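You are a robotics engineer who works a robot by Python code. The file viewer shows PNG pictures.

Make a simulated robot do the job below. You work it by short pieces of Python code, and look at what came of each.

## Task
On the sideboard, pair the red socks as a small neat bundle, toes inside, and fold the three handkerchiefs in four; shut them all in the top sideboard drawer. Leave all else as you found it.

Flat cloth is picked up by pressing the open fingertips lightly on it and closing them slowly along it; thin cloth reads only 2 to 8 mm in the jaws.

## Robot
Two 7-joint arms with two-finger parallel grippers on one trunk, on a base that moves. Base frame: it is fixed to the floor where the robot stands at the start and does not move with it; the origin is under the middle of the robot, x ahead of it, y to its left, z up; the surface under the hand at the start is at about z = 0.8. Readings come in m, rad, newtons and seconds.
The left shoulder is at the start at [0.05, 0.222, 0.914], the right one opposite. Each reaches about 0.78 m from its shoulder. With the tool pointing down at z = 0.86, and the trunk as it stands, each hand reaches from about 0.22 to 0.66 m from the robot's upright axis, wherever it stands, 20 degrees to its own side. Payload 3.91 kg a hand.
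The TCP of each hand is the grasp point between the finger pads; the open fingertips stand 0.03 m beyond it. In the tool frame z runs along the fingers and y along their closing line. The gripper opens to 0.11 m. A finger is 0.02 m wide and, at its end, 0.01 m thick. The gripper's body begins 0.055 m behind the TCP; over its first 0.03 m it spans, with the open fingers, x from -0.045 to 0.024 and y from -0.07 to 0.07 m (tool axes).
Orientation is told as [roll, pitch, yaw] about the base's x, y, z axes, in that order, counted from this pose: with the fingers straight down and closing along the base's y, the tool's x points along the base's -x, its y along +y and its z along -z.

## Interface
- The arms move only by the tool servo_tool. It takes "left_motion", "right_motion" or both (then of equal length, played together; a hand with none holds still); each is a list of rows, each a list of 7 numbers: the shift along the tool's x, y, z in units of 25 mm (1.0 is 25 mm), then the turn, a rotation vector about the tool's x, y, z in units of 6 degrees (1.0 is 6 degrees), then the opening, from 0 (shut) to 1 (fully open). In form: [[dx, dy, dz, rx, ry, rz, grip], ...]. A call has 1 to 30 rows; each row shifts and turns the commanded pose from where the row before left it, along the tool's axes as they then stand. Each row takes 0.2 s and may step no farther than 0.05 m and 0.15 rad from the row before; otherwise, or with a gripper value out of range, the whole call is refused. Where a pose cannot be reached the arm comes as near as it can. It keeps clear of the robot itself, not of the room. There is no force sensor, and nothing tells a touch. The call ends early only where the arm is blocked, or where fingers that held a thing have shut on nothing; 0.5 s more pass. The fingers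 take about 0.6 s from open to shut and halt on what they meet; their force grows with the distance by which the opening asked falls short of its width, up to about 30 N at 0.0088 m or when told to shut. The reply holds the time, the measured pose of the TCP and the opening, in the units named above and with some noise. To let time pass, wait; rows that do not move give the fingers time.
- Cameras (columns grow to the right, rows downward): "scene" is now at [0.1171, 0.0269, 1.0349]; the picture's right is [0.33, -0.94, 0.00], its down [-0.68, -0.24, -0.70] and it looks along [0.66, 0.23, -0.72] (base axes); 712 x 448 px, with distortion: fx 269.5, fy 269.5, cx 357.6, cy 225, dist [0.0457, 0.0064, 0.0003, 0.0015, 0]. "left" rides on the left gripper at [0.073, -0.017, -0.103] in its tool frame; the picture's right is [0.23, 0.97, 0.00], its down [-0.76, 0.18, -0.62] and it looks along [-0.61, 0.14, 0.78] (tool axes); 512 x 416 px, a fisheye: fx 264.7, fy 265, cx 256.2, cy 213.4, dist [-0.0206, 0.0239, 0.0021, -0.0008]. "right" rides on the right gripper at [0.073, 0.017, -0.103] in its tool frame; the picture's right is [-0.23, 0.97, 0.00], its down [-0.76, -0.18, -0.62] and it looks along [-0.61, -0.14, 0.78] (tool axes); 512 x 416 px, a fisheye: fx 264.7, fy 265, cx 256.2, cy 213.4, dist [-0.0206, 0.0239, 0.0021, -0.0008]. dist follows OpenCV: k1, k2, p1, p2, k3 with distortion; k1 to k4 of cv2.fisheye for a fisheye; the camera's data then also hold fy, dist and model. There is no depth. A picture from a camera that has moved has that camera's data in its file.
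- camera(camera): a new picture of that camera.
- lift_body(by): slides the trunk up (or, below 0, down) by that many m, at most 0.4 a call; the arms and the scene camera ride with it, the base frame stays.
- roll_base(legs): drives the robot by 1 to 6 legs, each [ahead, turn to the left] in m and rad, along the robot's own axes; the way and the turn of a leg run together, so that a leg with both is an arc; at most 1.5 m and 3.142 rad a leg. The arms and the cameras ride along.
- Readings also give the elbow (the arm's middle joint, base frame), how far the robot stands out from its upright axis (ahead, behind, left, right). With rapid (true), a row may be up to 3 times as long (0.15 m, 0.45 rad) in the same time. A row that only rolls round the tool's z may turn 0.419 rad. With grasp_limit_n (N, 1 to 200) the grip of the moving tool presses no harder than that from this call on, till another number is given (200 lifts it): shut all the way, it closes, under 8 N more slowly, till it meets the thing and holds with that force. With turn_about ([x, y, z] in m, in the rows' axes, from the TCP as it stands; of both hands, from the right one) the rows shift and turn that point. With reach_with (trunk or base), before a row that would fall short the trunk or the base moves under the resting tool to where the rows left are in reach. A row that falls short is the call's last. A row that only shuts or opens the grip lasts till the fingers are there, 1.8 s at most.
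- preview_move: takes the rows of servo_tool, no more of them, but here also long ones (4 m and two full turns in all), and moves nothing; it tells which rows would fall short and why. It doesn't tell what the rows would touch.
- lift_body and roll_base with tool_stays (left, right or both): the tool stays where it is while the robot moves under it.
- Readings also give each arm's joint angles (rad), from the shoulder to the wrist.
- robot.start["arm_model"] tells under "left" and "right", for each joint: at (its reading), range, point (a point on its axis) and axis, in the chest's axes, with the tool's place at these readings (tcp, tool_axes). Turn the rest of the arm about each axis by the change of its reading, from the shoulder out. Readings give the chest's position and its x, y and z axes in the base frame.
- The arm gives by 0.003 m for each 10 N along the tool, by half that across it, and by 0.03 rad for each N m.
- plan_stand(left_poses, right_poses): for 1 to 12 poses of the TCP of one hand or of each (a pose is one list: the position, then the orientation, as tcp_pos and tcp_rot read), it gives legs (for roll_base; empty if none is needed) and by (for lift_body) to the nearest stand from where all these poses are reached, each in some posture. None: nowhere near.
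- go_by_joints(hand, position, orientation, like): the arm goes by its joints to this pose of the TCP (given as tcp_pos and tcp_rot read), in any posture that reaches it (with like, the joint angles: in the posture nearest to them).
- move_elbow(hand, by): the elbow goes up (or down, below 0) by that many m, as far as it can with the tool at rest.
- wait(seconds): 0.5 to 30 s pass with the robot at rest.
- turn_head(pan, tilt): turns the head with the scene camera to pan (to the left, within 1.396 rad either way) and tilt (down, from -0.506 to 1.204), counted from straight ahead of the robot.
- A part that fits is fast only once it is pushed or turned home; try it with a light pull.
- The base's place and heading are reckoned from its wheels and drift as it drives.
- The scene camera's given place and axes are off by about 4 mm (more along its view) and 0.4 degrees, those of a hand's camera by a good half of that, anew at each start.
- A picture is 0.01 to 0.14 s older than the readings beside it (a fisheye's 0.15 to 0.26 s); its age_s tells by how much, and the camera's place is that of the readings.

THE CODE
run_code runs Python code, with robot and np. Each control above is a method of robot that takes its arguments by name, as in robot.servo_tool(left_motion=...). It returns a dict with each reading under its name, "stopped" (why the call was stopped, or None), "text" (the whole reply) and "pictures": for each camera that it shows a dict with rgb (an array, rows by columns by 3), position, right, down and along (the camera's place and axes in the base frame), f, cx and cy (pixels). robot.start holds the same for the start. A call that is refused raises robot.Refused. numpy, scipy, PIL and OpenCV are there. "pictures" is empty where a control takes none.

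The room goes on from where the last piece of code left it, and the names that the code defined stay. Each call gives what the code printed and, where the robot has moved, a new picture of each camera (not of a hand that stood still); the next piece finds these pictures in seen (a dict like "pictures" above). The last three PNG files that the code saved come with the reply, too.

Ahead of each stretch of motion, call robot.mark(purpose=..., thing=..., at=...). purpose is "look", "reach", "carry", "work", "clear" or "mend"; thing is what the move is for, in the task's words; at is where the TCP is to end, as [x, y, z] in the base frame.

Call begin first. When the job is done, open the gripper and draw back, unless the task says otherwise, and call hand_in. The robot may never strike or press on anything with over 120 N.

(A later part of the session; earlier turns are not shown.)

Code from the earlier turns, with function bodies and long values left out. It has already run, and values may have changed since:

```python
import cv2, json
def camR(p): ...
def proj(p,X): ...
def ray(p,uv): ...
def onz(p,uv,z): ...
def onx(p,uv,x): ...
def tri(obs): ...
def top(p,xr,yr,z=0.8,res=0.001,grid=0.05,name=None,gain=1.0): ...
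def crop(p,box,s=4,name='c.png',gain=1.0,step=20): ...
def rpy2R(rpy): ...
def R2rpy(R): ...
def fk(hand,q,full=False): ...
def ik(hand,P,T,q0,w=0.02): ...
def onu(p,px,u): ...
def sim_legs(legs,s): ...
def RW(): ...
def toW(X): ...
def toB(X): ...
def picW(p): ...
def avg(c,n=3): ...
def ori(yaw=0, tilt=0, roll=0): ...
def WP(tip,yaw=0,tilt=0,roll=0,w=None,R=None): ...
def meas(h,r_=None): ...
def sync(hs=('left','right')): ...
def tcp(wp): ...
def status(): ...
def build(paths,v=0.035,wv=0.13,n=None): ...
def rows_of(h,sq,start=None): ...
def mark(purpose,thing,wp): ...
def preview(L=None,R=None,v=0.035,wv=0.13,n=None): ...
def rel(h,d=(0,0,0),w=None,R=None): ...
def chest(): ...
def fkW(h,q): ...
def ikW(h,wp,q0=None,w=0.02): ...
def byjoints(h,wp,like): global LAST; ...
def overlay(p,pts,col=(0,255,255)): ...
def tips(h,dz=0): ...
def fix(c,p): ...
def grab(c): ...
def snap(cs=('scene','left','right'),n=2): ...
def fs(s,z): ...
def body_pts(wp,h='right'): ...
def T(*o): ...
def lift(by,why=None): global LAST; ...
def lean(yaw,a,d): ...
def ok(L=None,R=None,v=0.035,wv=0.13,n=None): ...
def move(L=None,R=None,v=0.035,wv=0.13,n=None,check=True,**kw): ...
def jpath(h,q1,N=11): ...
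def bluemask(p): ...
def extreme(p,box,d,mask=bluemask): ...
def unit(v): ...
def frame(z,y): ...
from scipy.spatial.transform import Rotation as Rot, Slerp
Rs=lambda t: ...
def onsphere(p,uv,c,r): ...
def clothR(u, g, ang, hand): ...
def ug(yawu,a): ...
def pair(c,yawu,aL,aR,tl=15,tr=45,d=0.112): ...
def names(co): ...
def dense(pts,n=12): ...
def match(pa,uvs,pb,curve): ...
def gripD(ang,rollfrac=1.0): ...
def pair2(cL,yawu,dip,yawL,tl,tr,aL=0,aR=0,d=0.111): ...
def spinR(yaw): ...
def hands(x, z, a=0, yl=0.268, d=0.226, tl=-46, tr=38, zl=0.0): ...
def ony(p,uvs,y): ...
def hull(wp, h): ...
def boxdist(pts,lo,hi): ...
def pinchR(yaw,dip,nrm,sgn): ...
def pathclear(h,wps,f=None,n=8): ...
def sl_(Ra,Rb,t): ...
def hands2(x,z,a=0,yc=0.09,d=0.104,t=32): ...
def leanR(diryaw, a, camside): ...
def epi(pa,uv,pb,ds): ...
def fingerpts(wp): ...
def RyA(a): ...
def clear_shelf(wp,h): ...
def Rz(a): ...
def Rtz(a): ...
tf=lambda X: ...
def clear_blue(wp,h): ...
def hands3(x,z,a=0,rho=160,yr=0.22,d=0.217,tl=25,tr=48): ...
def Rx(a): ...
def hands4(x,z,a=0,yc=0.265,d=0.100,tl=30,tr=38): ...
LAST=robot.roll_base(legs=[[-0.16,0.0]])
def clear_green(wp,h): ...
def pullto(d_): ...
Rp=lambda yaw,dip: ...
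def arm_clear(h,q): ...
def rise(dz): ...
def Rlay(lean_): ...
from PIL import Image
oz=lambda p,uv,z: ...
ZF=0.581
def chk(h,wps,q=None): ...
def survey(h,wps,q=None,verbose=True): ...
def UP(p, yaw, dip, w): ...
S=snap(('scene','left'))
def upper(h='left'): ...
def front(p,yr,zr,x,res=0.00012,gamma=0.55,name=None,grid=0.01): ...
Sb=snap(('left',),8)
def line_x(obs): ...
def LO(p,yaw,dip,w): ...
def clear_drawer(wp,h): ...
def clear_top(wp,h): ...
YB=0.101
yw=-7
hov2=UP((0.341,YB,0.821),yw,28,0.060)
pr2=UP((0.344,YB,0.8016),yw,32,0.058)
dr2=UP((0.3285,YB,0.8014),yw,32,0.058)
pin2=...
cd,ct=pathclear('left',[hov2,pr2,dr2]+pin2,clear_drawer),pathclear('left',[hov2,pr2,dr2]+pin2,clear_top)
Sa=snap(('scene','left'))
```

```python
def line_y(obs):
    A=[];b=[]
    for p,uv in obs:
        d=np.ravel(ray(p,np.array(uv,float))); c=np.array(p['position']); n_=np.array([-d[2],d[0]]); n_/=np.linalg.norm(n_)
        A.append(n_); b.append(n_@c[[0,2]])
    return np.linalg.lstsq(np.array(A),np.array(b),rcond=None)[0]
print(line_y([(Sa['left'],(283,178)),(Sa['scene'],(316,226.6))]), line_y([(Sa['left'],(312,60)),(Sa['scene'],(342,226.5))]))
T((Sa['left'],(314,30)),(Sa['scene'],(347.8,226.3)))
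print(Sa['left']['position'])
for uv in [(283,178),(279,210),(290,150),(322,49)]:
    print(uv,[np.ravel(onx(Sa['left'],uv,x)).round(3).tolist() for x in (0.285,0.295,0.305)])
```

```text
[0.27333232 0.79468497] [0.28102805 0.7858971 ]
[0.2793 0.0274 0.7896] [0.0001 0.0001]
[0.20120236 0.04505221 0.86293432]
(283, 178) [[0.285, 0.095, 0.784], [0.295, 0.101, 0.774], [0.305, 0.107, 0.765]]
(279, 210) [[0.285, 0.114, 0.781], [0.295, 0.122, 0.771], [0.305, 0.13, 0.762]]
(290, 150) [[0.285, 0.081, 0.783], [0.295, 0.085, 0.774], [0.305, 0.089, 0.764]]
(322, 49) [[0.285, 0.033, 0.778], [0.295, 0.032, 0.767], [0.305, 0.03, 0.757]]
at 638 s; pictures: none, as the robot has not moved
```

```python
pin2=[LO((0.319,YB,0.761),yw,18,0.064),LO((0.3192,YB,0.777),yw,15,0.050),LO((0.318,YB,0.792),yw,14,0.026),WP((0.3160,YB,0.8045),R=Rp(yw,14),w=0.0)]
print(pathclear('left',pin2,clear_drawer),pathclear('left',pin2,clear_top))
mark('mend','blue handkerchief',pin2[-1])
move(L=pin2+[pin2[-1]],n=[3,3,3,3,2])
Sa=snap(('scene','left')); crop(Sa['left'],(170,20,380,260),4,'/tmp/b.png',gain=2.0,step=10); crop(Sa['scene'],(240,140,400,260),7,'/tmp/a.png',gain=1.5)
```

```text
[0.0066, 0.0067, 0.0088, 0.01] [0.0063, 0.0054, 0.0026, 0.0039]
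left tip [0.3158 0.101  0.8052] err(mm) [-0.2 -0.   0.7] rot err [-0.1 -0.2  0. ] w 0.0119 q [-0.14  0.23 -0.54  1.91 -0.78 -0.55  2.51] elb [-0.14  0.28  0.85]
right tip [ 0.3257 -0.234   0.9596] err(mm) [ 0.7  1.  -0.4] rot err [ 0.2 -0.2 -0.1] w 0.0995 q [ 1.03  0.93 -0.85  2.05  1.04 -1.69  0.91] elb [ 0.07 -0.45  1.06]
chest [-0.16  -0.003  1.141] t 641.1 stopped None
at 641 s; pictures: scene, left, b.png, a.png
```

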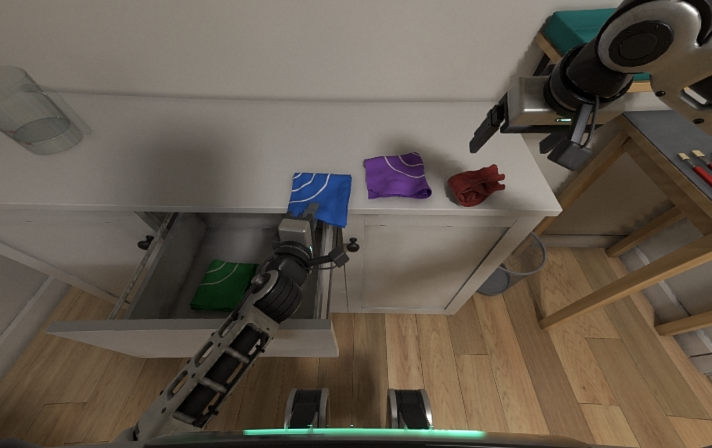

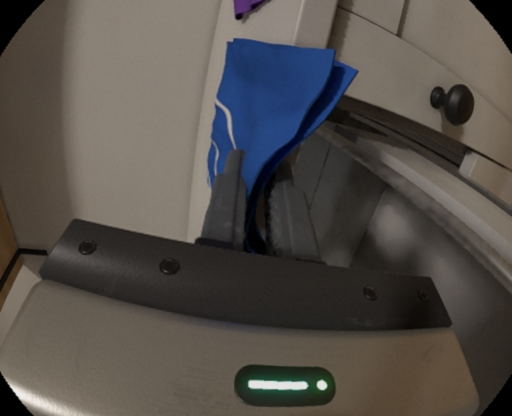

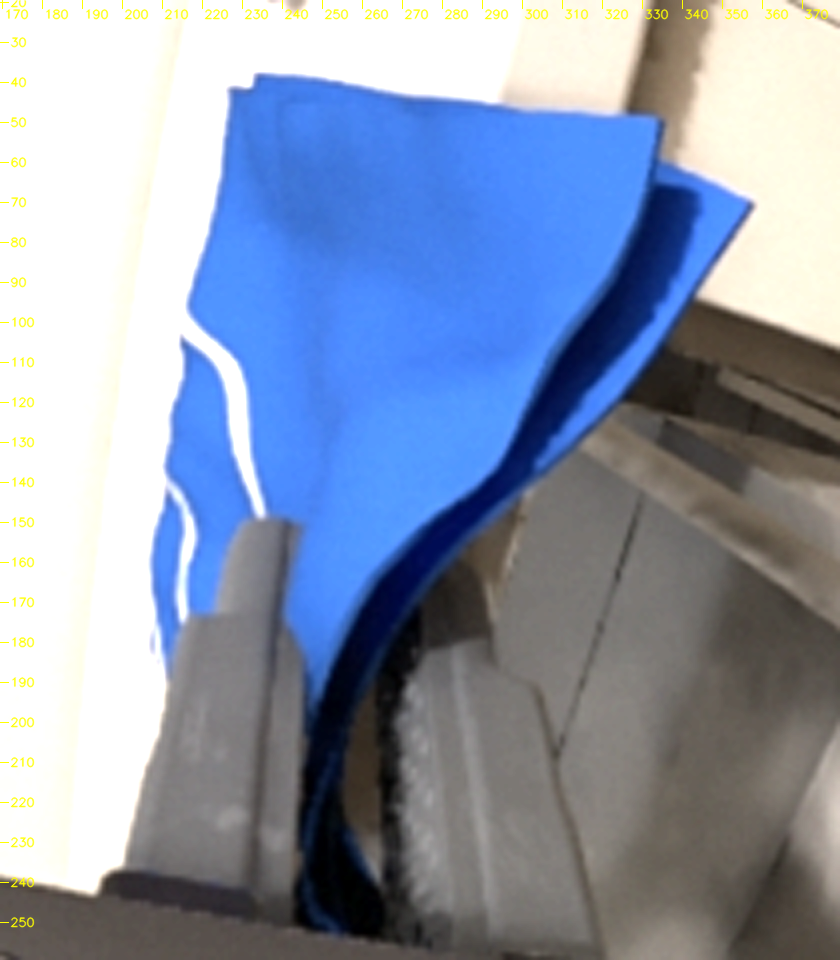

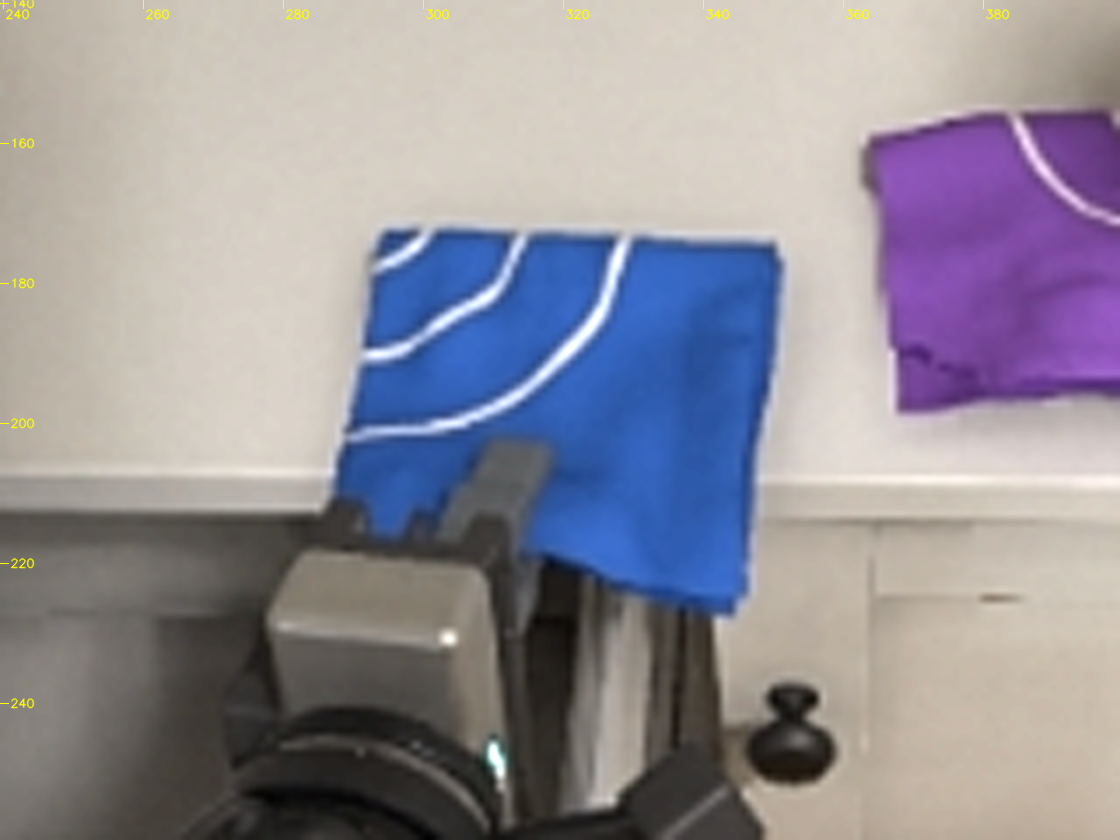

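```python
Sa=snap(('left',),8); p=Sa['left']
im=crop(p,(225,125,315,265),7,None,gain=1.0,step=10); im=(np.clip(im/130,0,1)**0.5*255).astype(np.uint8)
m=meas('left'); R_=m['R']; n_=R_[:,1]*np.sign(R_[2,1])
for sg,col in ((1,(255,0,0)),(-1,(0,255,0))):
    for sx in (-0.01,0.01):
        for d in (0,0.01,0.02,0.03):
            uv=proj(p,np.array([m['tip']+sg*n_*m['w']/2+R_[:,0]*sx-R_[:,2]*d]))[0]
            cv2.circle(im,(int((uv[0]-225+0.5)*7),int((uv[1]-125+0.5)*7)),3 if sx>0 else 2,col,-1)
for y in np.arange(0.07,0.17,0.01):
    for z in (0.80,0.776):
        uv=proj(p,np.array([[0.324,y,z]]))[0]; cv2.circle(im,(int((uv[0]-225+0.5)*7),int((uv[1]-125+0.5)*7)),2,(255,255,0),-1)
Image.fromarray(im).save('/tmp/b.png'); print(m['w'])
```

```text
0.0119
at 641 s; pictures: b.png
```

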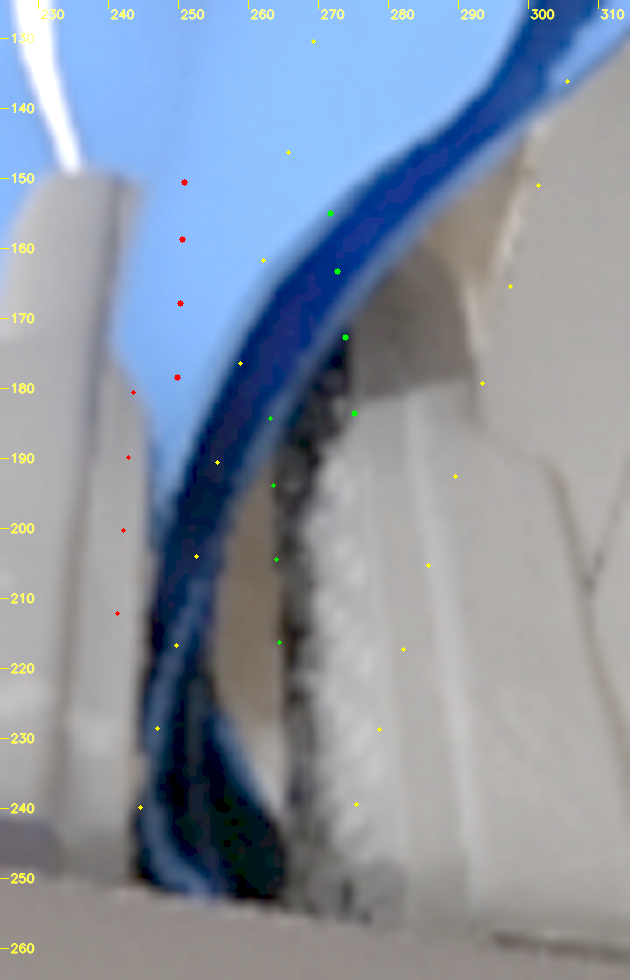

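```python
l1=WP((0.318,0.103,0.842),R=Rp(yw,30),w=0.0)
mark('carry','blue handkerchief',WP((0.235,0.325,0.60),R=Rlay(38)))
move(L=[l1],v=0.010,wv=0.07)
Sa=snap(('scene','left'),3); crop(Sa['left'],(170,0,420,270),4,'/tmp/b.png',gain=2.0,step=10); crop(Sa['scene'],(240,140,400,260),7,'/tmp/a.png',gain=1.5)
```

```text
left tip [0.3177 0.1027 0.8414] err(mm) [-0.3 -0.3 -0.6] rot err [0.1 0.2 0.1] w 0.0119 q [ 0.08  0.32 -0.62  2.11 -0.26 -1.1   2.21] elb [-0.08  0.3   0.86]
right tip [ 0.3258 -0.2342  0.9595] err(mm) [ 0.8  0.8 -0.5] rot err [ 0.2 -0.2 -0.1] w 0.0995 q [ 1.03  0.93 -0.85  2.05  1.04 -1.69  0.91] elb [ 0.07 -0.45  1.06]
chest [-0.16  -0.003  1.141] t 642.5 stopped None
at 643 s; pictures: scene, left, b.png, a.png
```

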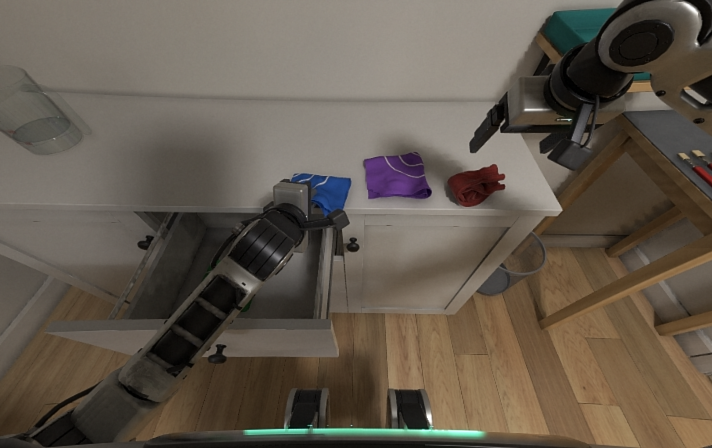

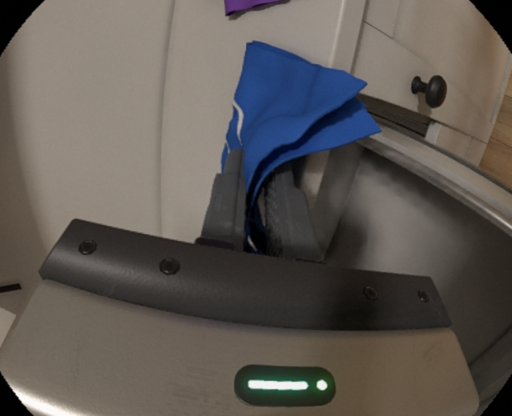

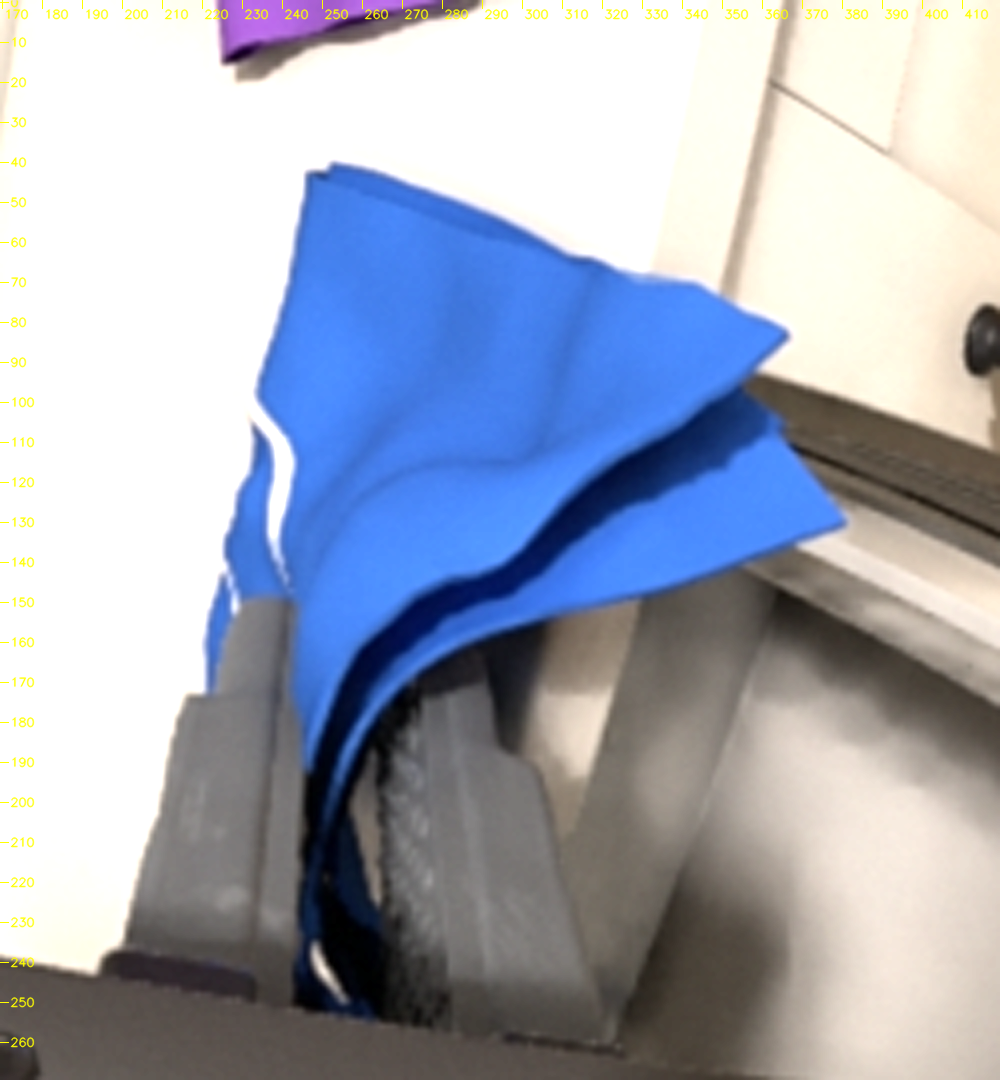

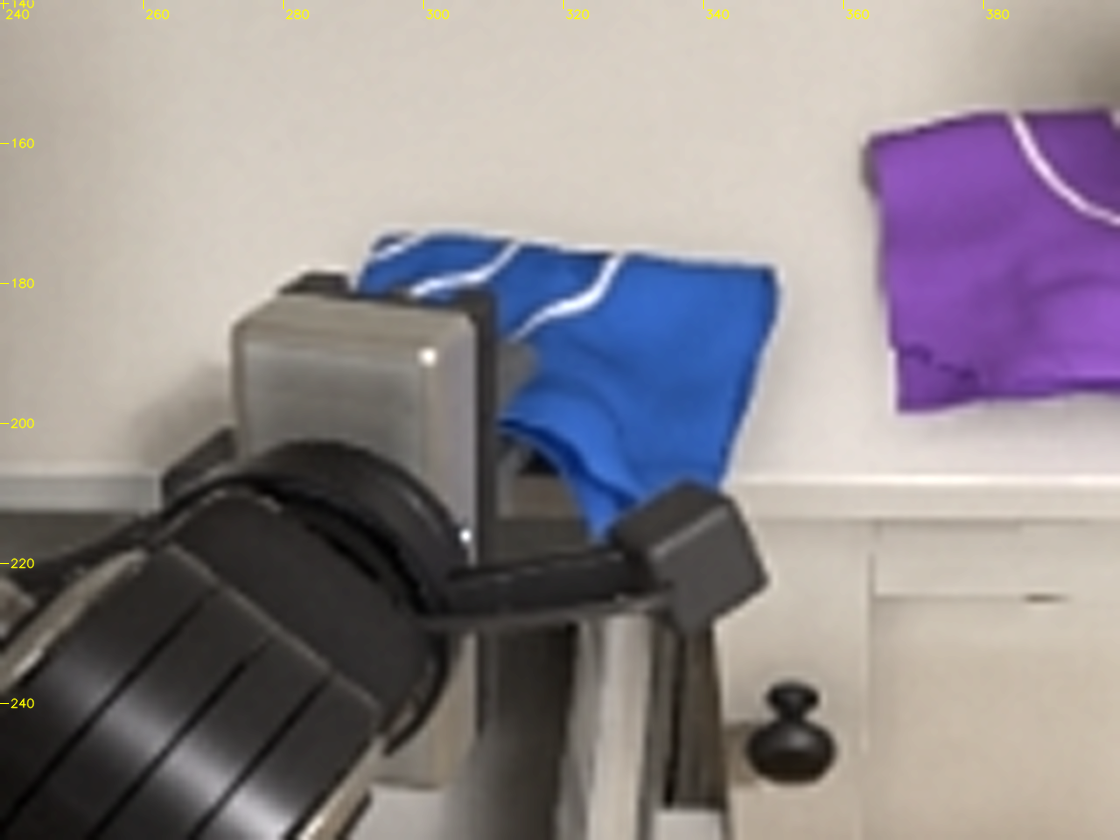

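```python
Ra=Rp(yw,52); Rz_=Rlay(12)
half=Slerp([0,1],Rot.from_matrix([Ra,Rz_]))([0.5]).as_matrix()[0]
carB=[WP((0.312,0.11,0.895),R=Ra),WP((0.268,0.20,0.915),R=half),WP((0.234,0.32,0.865),R=Rz_),WP((0.232,0.390,0.745),R=Rlay(18))]
survey('left',carB); print(pathclear('left',carB,clear_drawer),pathclear('left',carB,clear_top))
move(L=carB,v=[0.015,0.025,0.028,0.028],wv=0.11)
Sa=snap(('scene','left'),3); crop(Sa['left'],(140,0,400,270),4,'/tmp/b.png',gain=2.2,step=10); crop(Sa['scene'],(120,190,370,350),5,'/tmp/a.png',gain=1.8)
```

```text
[0.312 0.11  0.895] q [ 0.41  0.2  -0.51  2.14  0.12 -1.78  2.03] res [0.     0.0001] arm 0.069 drawer 0.139 top 0.09 minz 0.888 el [0.02 0.27 0.88]
[0.268 0.2   0.915] q [ 0.7   0.64 -0.53  2.11  0.9  -1.98  1.53] res [0.     0.0001] arm 0.139 drawer 0.195 top 0.126 minz 0.911 el [0.05 0.39 0.96]
[0.234 0.32  0.865] q [ 0.74  0.93 -0.74  1.96  1.01 -1.98  0.7 ] res [0.     0.0001] arm 0.193 drawer 0.152 top 0.1 minz 0.863 el [0.02 0.45 1.01]
[0.232 0.39  0.745] q [ 0.55  0.99 -0.87  1.74  0.78 -1.63  0.58] res [0. 0.] arm 0.122 drawer 0.069 top 0.046 minz 0.741 el [-0.02  0.46  1.  ]
[0.0865, 0.1448, 0.1518, 0.0707] [0.0413, 0.0947, 0.1006, 0.0457]
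left tip [0.2319 0.3895 0.745 ] err(mm) [-0.1 -0.5 -0. ] rot err [ 0.1 -0.1  0. ] w 0.0041 q [ 0.7   1.04 -1.07  1.75  0.86 -1.56  0.65] elb [-0.01  0.47  1.02]
right tip [ 0.3257 -0.2341  0.9596] err(mm) [ 0.7  0.9 -0.4] rot err [ 0.2 -0.2 -0.1] w 0.0995 q [ 1.03  0.93 -0.85  2.05  1.04 -1.69  0.91] elb [ 0.07 -0.45  1.06]
chest [-0.16  -0.003  1.141] t 648.8 stopped None
at 650 s; pictures: scene, left, b.png, a.png
```

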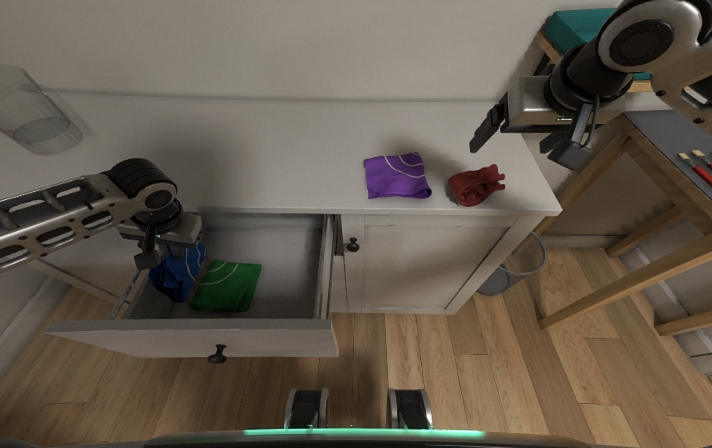

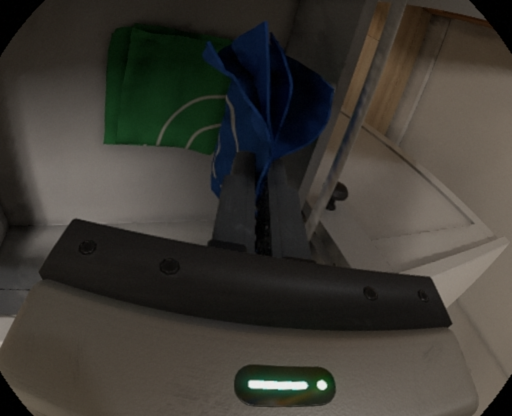

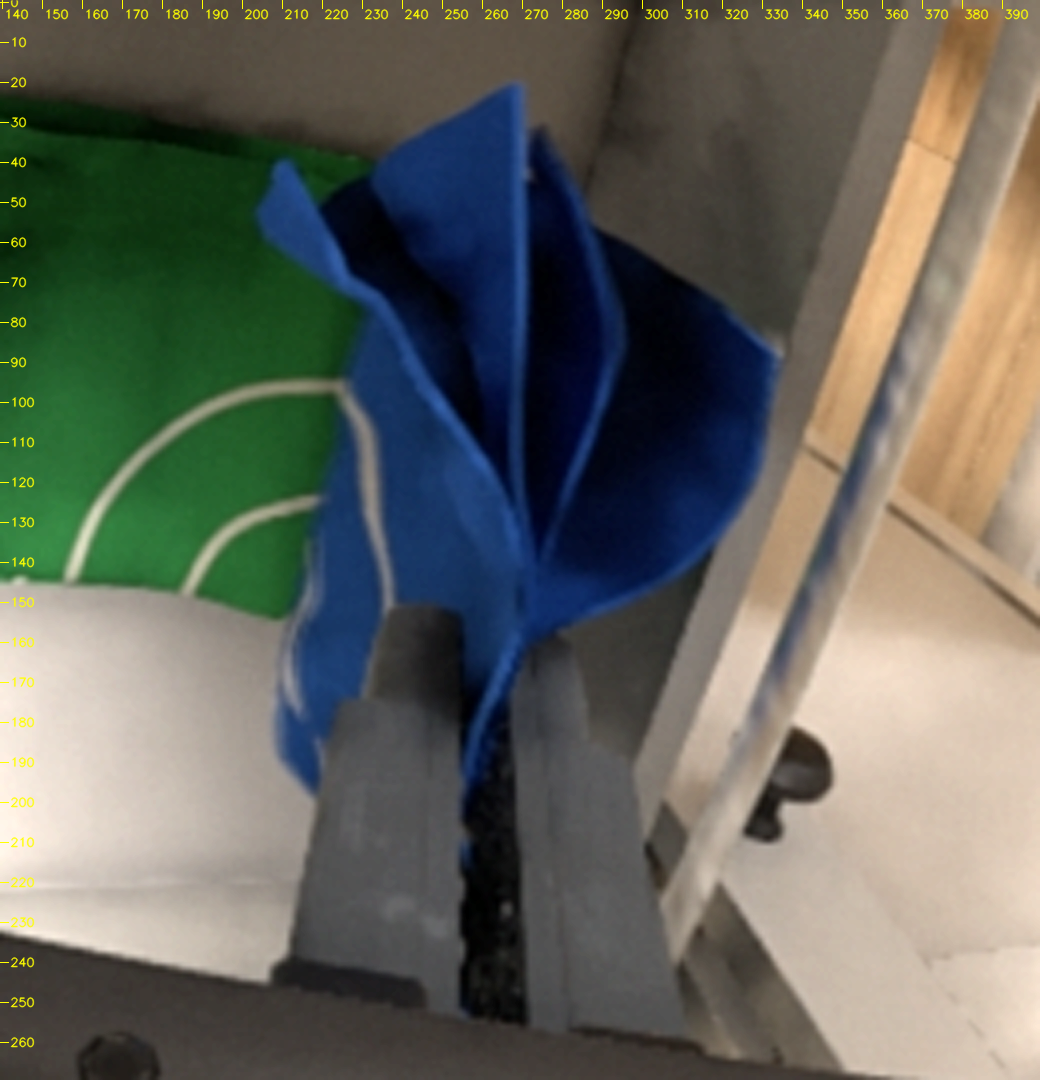

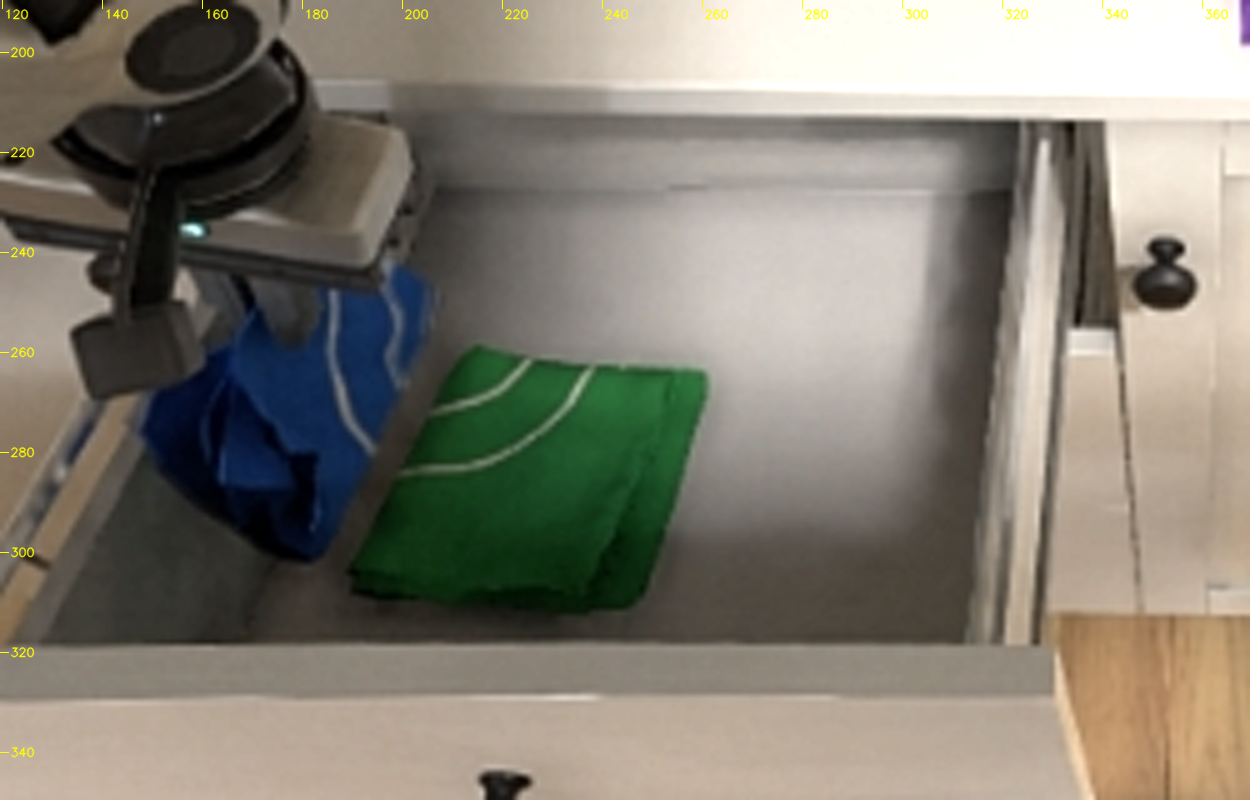

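```python
T((Sa['scene'],(182,301.5)),(Sa['left'],(218,50)))
layB=[WP((0.237,0.408,0.705),R=Rlay(22)),WP((0.239,0.392,0.668),R=Rlay(28)),WP((0.240,0.358,0.640),R=Rlay(34))]
survey('left',layB+[WP((0.240,0.335,0.618),R=Rlay(38)),WP((0.240,0.320,0.607),R=Rlay(40))])
move(L=layB,v=0.016,wv=0.08)
print(arm_clear('left',LAST['left_joint angles']))
Sa=snap(('scene','left'),3); crop(Sa['left'],(140,0,400,270),4,'/tmp/b.png',gain=2.6,step=10); crop(Sa['scene'],(120,190,370,350),5,'/tmp/a.png',gain=1.8)
```

```text
[0.1657 0.3765 0.6723] [0.0112 0.0112]
[0.237 0.408 0.705] q [ 0.67  0.97 -1.12  1.61  0.76 -1.49  0.64] res [0. 0.] arm 0.081 drawer 0.043 top 0.041 minz 0.701 el [-0.    0.46  1.  ]
[0.239 0.392 0.668] q [ 0.66  0.84 -1.2   1.5   0.61 -1.51  0.72] res [0. 0.] arm 0.046 drawer 0.04 top 0.033 minz 0.662 el [0.02 0.43 0.98]
[0.24  0.358 0.64 ] q [ 0.66  0.67 -1.27  1.38  0.48 -1.57  0.81] res [0. 0.] arm 0.027 drawer 0.029 top 0.031 minz 0.633 el [0.03 0.39 0.95]
[0.24  0.335 0.618] q [ 0.65  0.54 -1.32  1.25  0.41 -1.59  0.86] res [0. 0.] arm 0.024 drawer 0.029 top 0.031 minz 0.611 el [0.05 0.36 0.93]
[0.24  0.32  0.607] q [ 0.65  0.46 -1.35  1.16  0.38 -1.6   0.89] res [0. 0.] arm 0.024 drawer 0.029 top 0.031 minz 0.599 el [0.05 0.34 0.92]
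left tip [0.2399 0.357  0.6403] err(mm) [-0.1 -1.   0.3] rot err [-0.  -0.   0.2] w 0.0043 q [ 0.64  0.66 -1.25  1.38  0.47 -1.58  0.8 ] elb [0.03 0.39 0.95]
right tip [ 0.3258 -0.2341  0.9596] err(mm) [ 0.8  0.9 -0.4] rot err [ 0.2 -0.2 -0.1] w 0.0995 q [ 1.03  0.93 -0.85  2.05  1.04 -1.69  0.91] elb [ 0.07 -0.45  1.06]
chest [-0.16  -0.003  1.141] t 652.1 stopped None
0.027
at 653 s; pictures: scene, left, b.png, a.png
```

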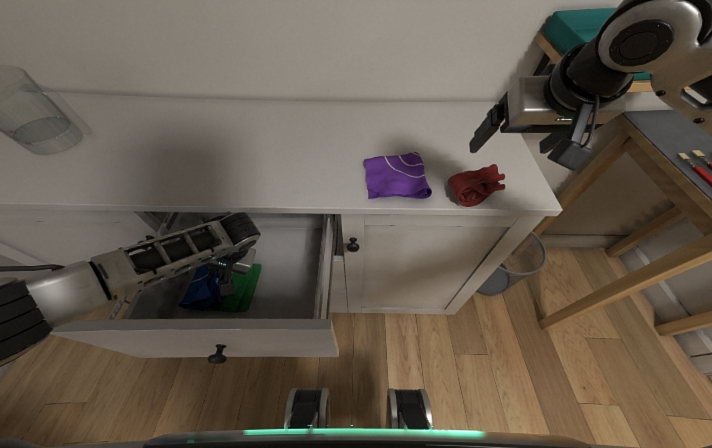

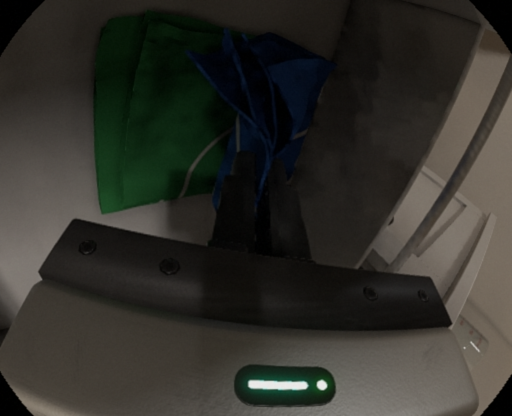

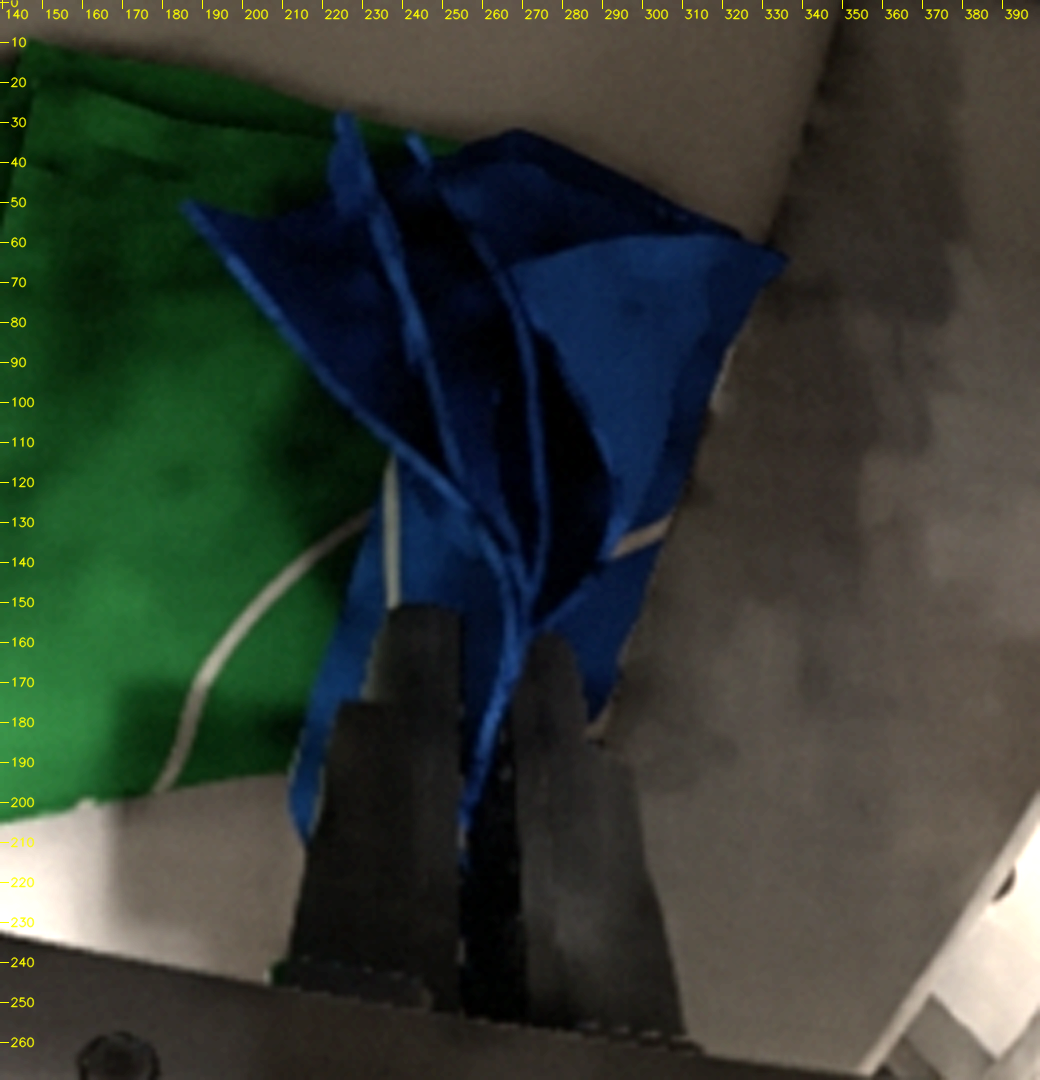

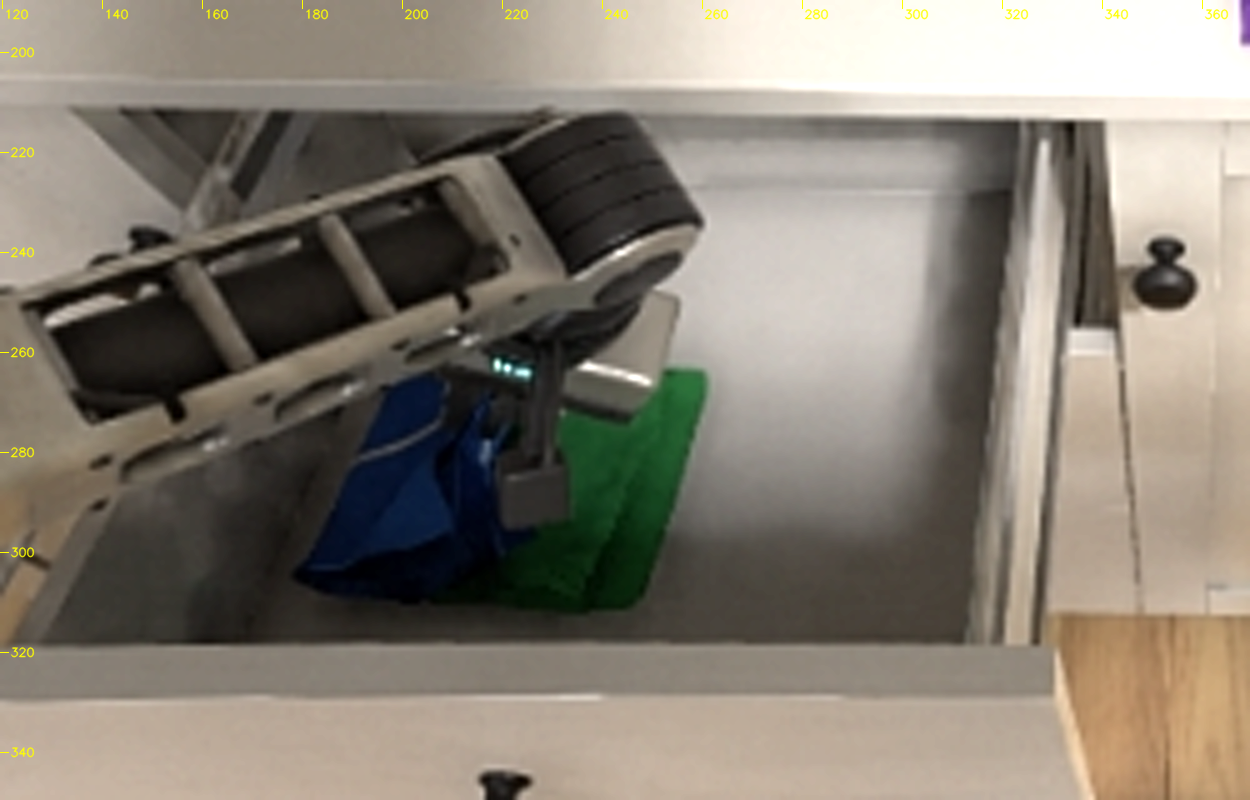

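```python
endB=[WP((0.240,0.336,0.634),R=Rlay(38)),WP((0.240,0.322,0.620),R=Rlay(40)),WP((0.240,0.316,0.607),R=Rlay(41))]
survey('left',endB)
move(L=endB,v=0.010,wv=0.06)
print(arm_clear('left',LAST['left_joint angles']))
Sa=snap(('scene','left'),3); crop(Sa['left'],(140,0,400,270),4,'/tmp/b.png',gain=2.6,step=10); crop(Sa['scene'],(120,190,370,350),5,'/tmp/a.png',gain=1.8)
```

```text
[0.24  0.336 0.634] q [ 0.65  0.57 -1.29  1.32  0.41 -1.64  0.85] res [0. 0.] arm 0.024 drawer 0.029 top 0.031 minz 0.627 el [0.04 0.37 0.94]
[0.24  0.322 0.62 ] q [ 0.65  0.49 -1.32  1.23  0.38 -1.64  0.87] res [0. 0.] arm 0.024 drawer 0.029 top 0.031 minz 0.612 el [0.05 0.35 0.93]
[0.24  0.316 0.607] q [ 0.64  0.44 -1.34  1.15  0.36 -1.61  0.88] res [0. 0.] arm 0.024 drawer 0.029 top 0.031 minz 0.599 el [0.05 0.33 0.92]
left tip [0.2395 0.3155 0.6072] err(mm) [-0.5 -0.5  0.2] rot err [-0.2 -0.2  0.2] w 0.0043 q [ 0.63  0.44 -1.32  1.15  0.35 -1.62  0.88] elb [0.05 0.33 0.92]
right tip [ 0.3257 -0.234   0.9596] err(mm) [ 0.7  1.  -0.4] rot err [ 0.2 -0.2 -0.1] w 0.0995 q [ 1.03  0.93 -0.85  2.05  1.04 -1.69  0.91] elb [ 0.07 -0.45  1.06]
chest [-0.16  -0.003  1.141] t 654.6 stopped None
0.024
at 655 s; pictures: scene, left, b.png, a.png
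```

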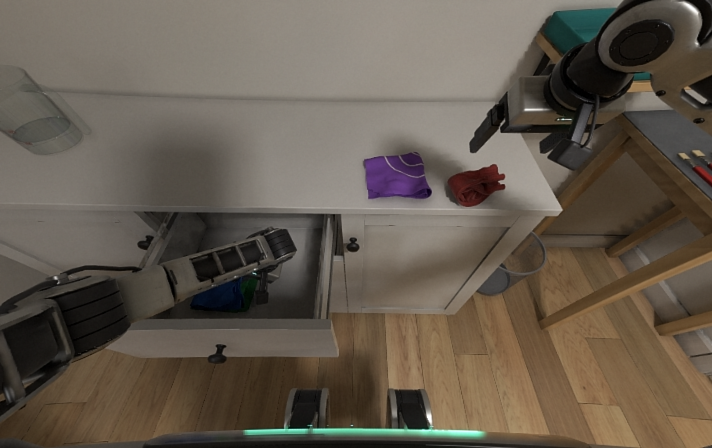

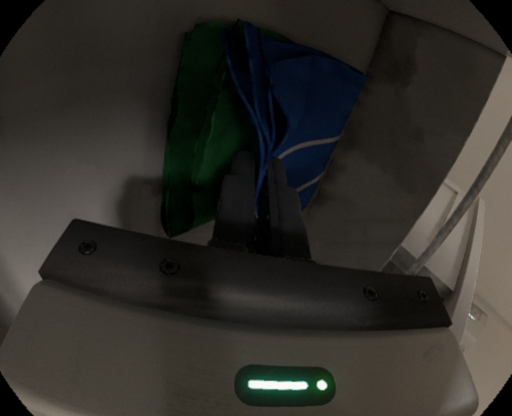

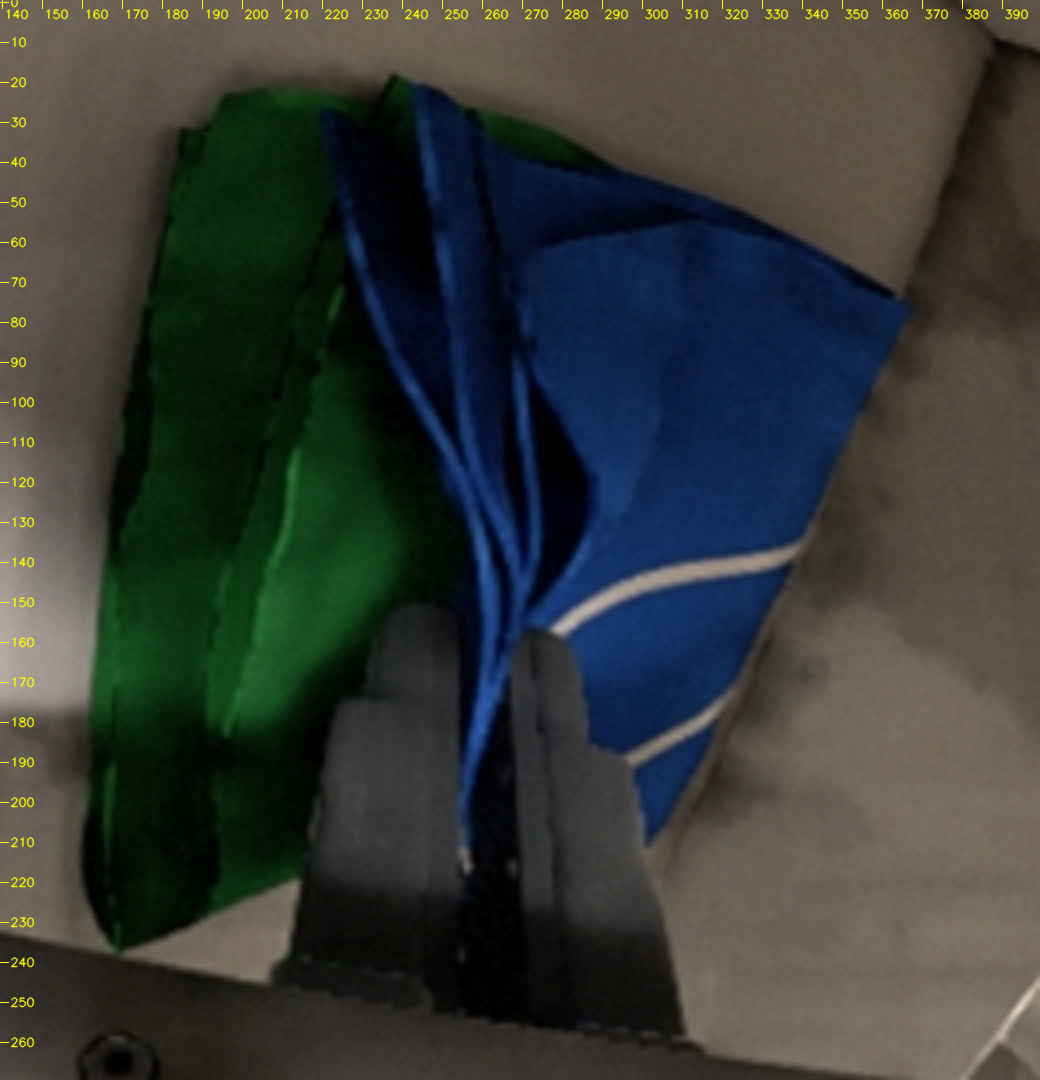

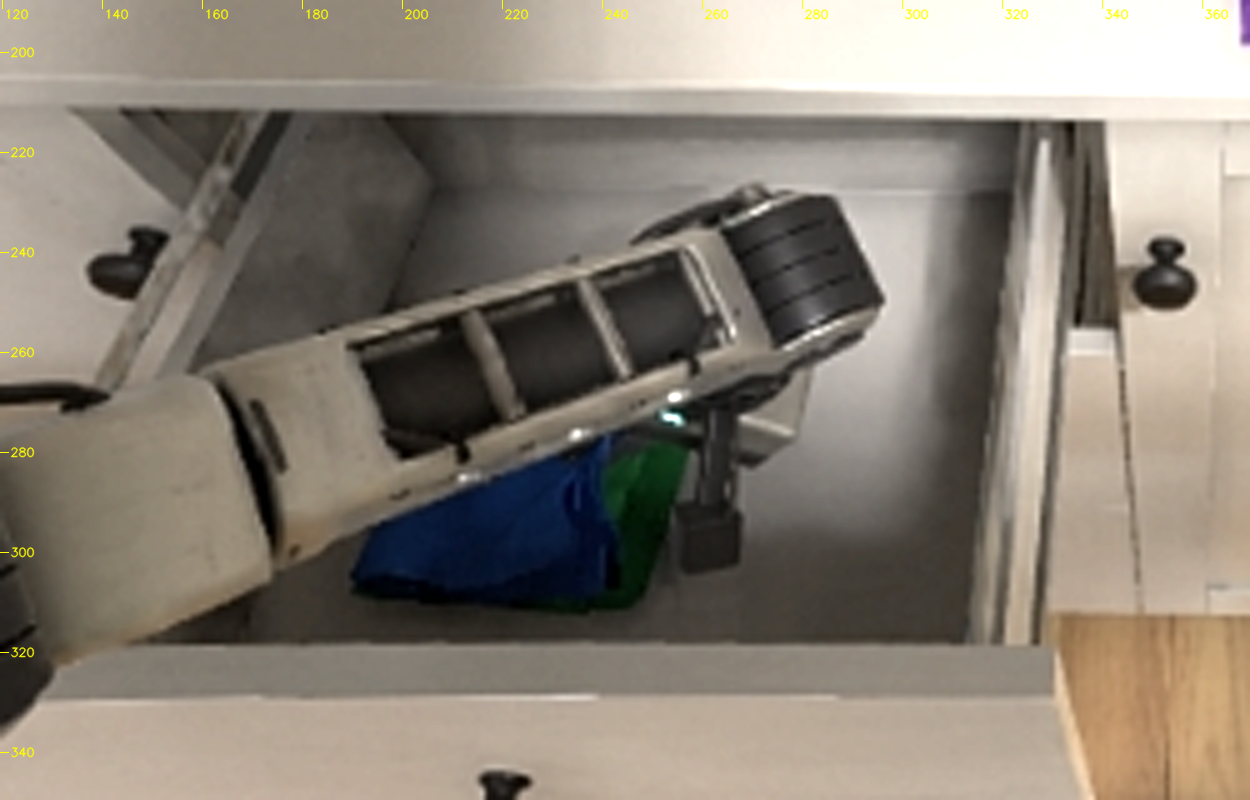

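```python
relB=[WP((0.240,0.311,0.610),R=Rlay(41),w=0.016),WP((0.240,0.290,0.625),R=Rlay(39),w=0.018),WP((0.238,0.264,0.660),R=Rlay(33),w=0.02),WP((0.232,0.235,0.775),R=Rlay(16),w=0.05)]
survey('left',relB)
mark('clear','blue handkerchief',relB[-1])
move(L=relB,n=[3,3,3,4],v=0.035)
S=snap(('scene','left'),3); crop(S['scene'],(120,190,370,350),5,'/tmp/a.png',gain=1.8); crop(S['left'],(180,0,500,300),3,'/tmp/b.png',gain=2.2)
a=top(S['left'],(0.12,0.38),(0.22,0.48),z=ZF+0.012,res=0.0005,gain=2.4); b=top(S['scene'],(0.12,0.38),(0.22,0.48),z=ZF+0.012,res=0.0005,gain=2.4)
Image.fromarray(np.hstack([a,b])).save('/tmp/c.png')
```

```text
[0.24  0.311 0.61 ] q [ 0.64  0.43 -1.32  1.16  0.35 -1.63  0.88] res [0. 0.] arm 0.02 drawer 0.029 top 0.031 minz 0.598 el [0.05 0.33 0.92]
[0.24  0.29  0.625] q [ 0.65  0.44 -1.31  1.24  0.37 -1.69  0.89] res [0. 0.] arm 0.019 drawer 0.029 top 0.031 minz 0.613 el [0.05 0.33 0.92]
[0.238 0.264 0.66 ] q [ 0.66  0.49 -1.25  1.44  0.45 -1.77  0.9 ] res [0. 0.] arm 0.038 drawer 0.035 top 0.033 minz 0.649 el [0.05 0.35 0.93]
[0.232 0.235 0.775] q [ 0.71  0.67 -1.    1.86  0.76 -1.92  0.89] res [0. 0.] arm 0.138 drawer 0.107 top 0.059 minz 0.765 el [0.05 0.4  0.96]
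left tip [0.2321 0.2345 0.7753] err(mm) [ 0.1 -0.5  0.3] rot err [-0.2 -0.3 -0.1] w 0.0506 q [ 0.76  0.7  -1.08  1.86  0.81 -1.87  0.93] elb [0.05 0.4  0.97]
right tip [ 0.3257 -0.234   0.9594] err(mm) [ 0.7  1.  -0.6] rot err [ 0.2 -0.2 -0.1] w 0.0995 q [ 1.03  0.93 -0.85  2.05  1.04 -1.69  0.91] elb [ 0.07 -0.45  1.06]
chest [-0.16  -0.003  1.141] t 657.7 stopped None
at 658 s; pictures: scene, left, a.png, b.png, c.png
```

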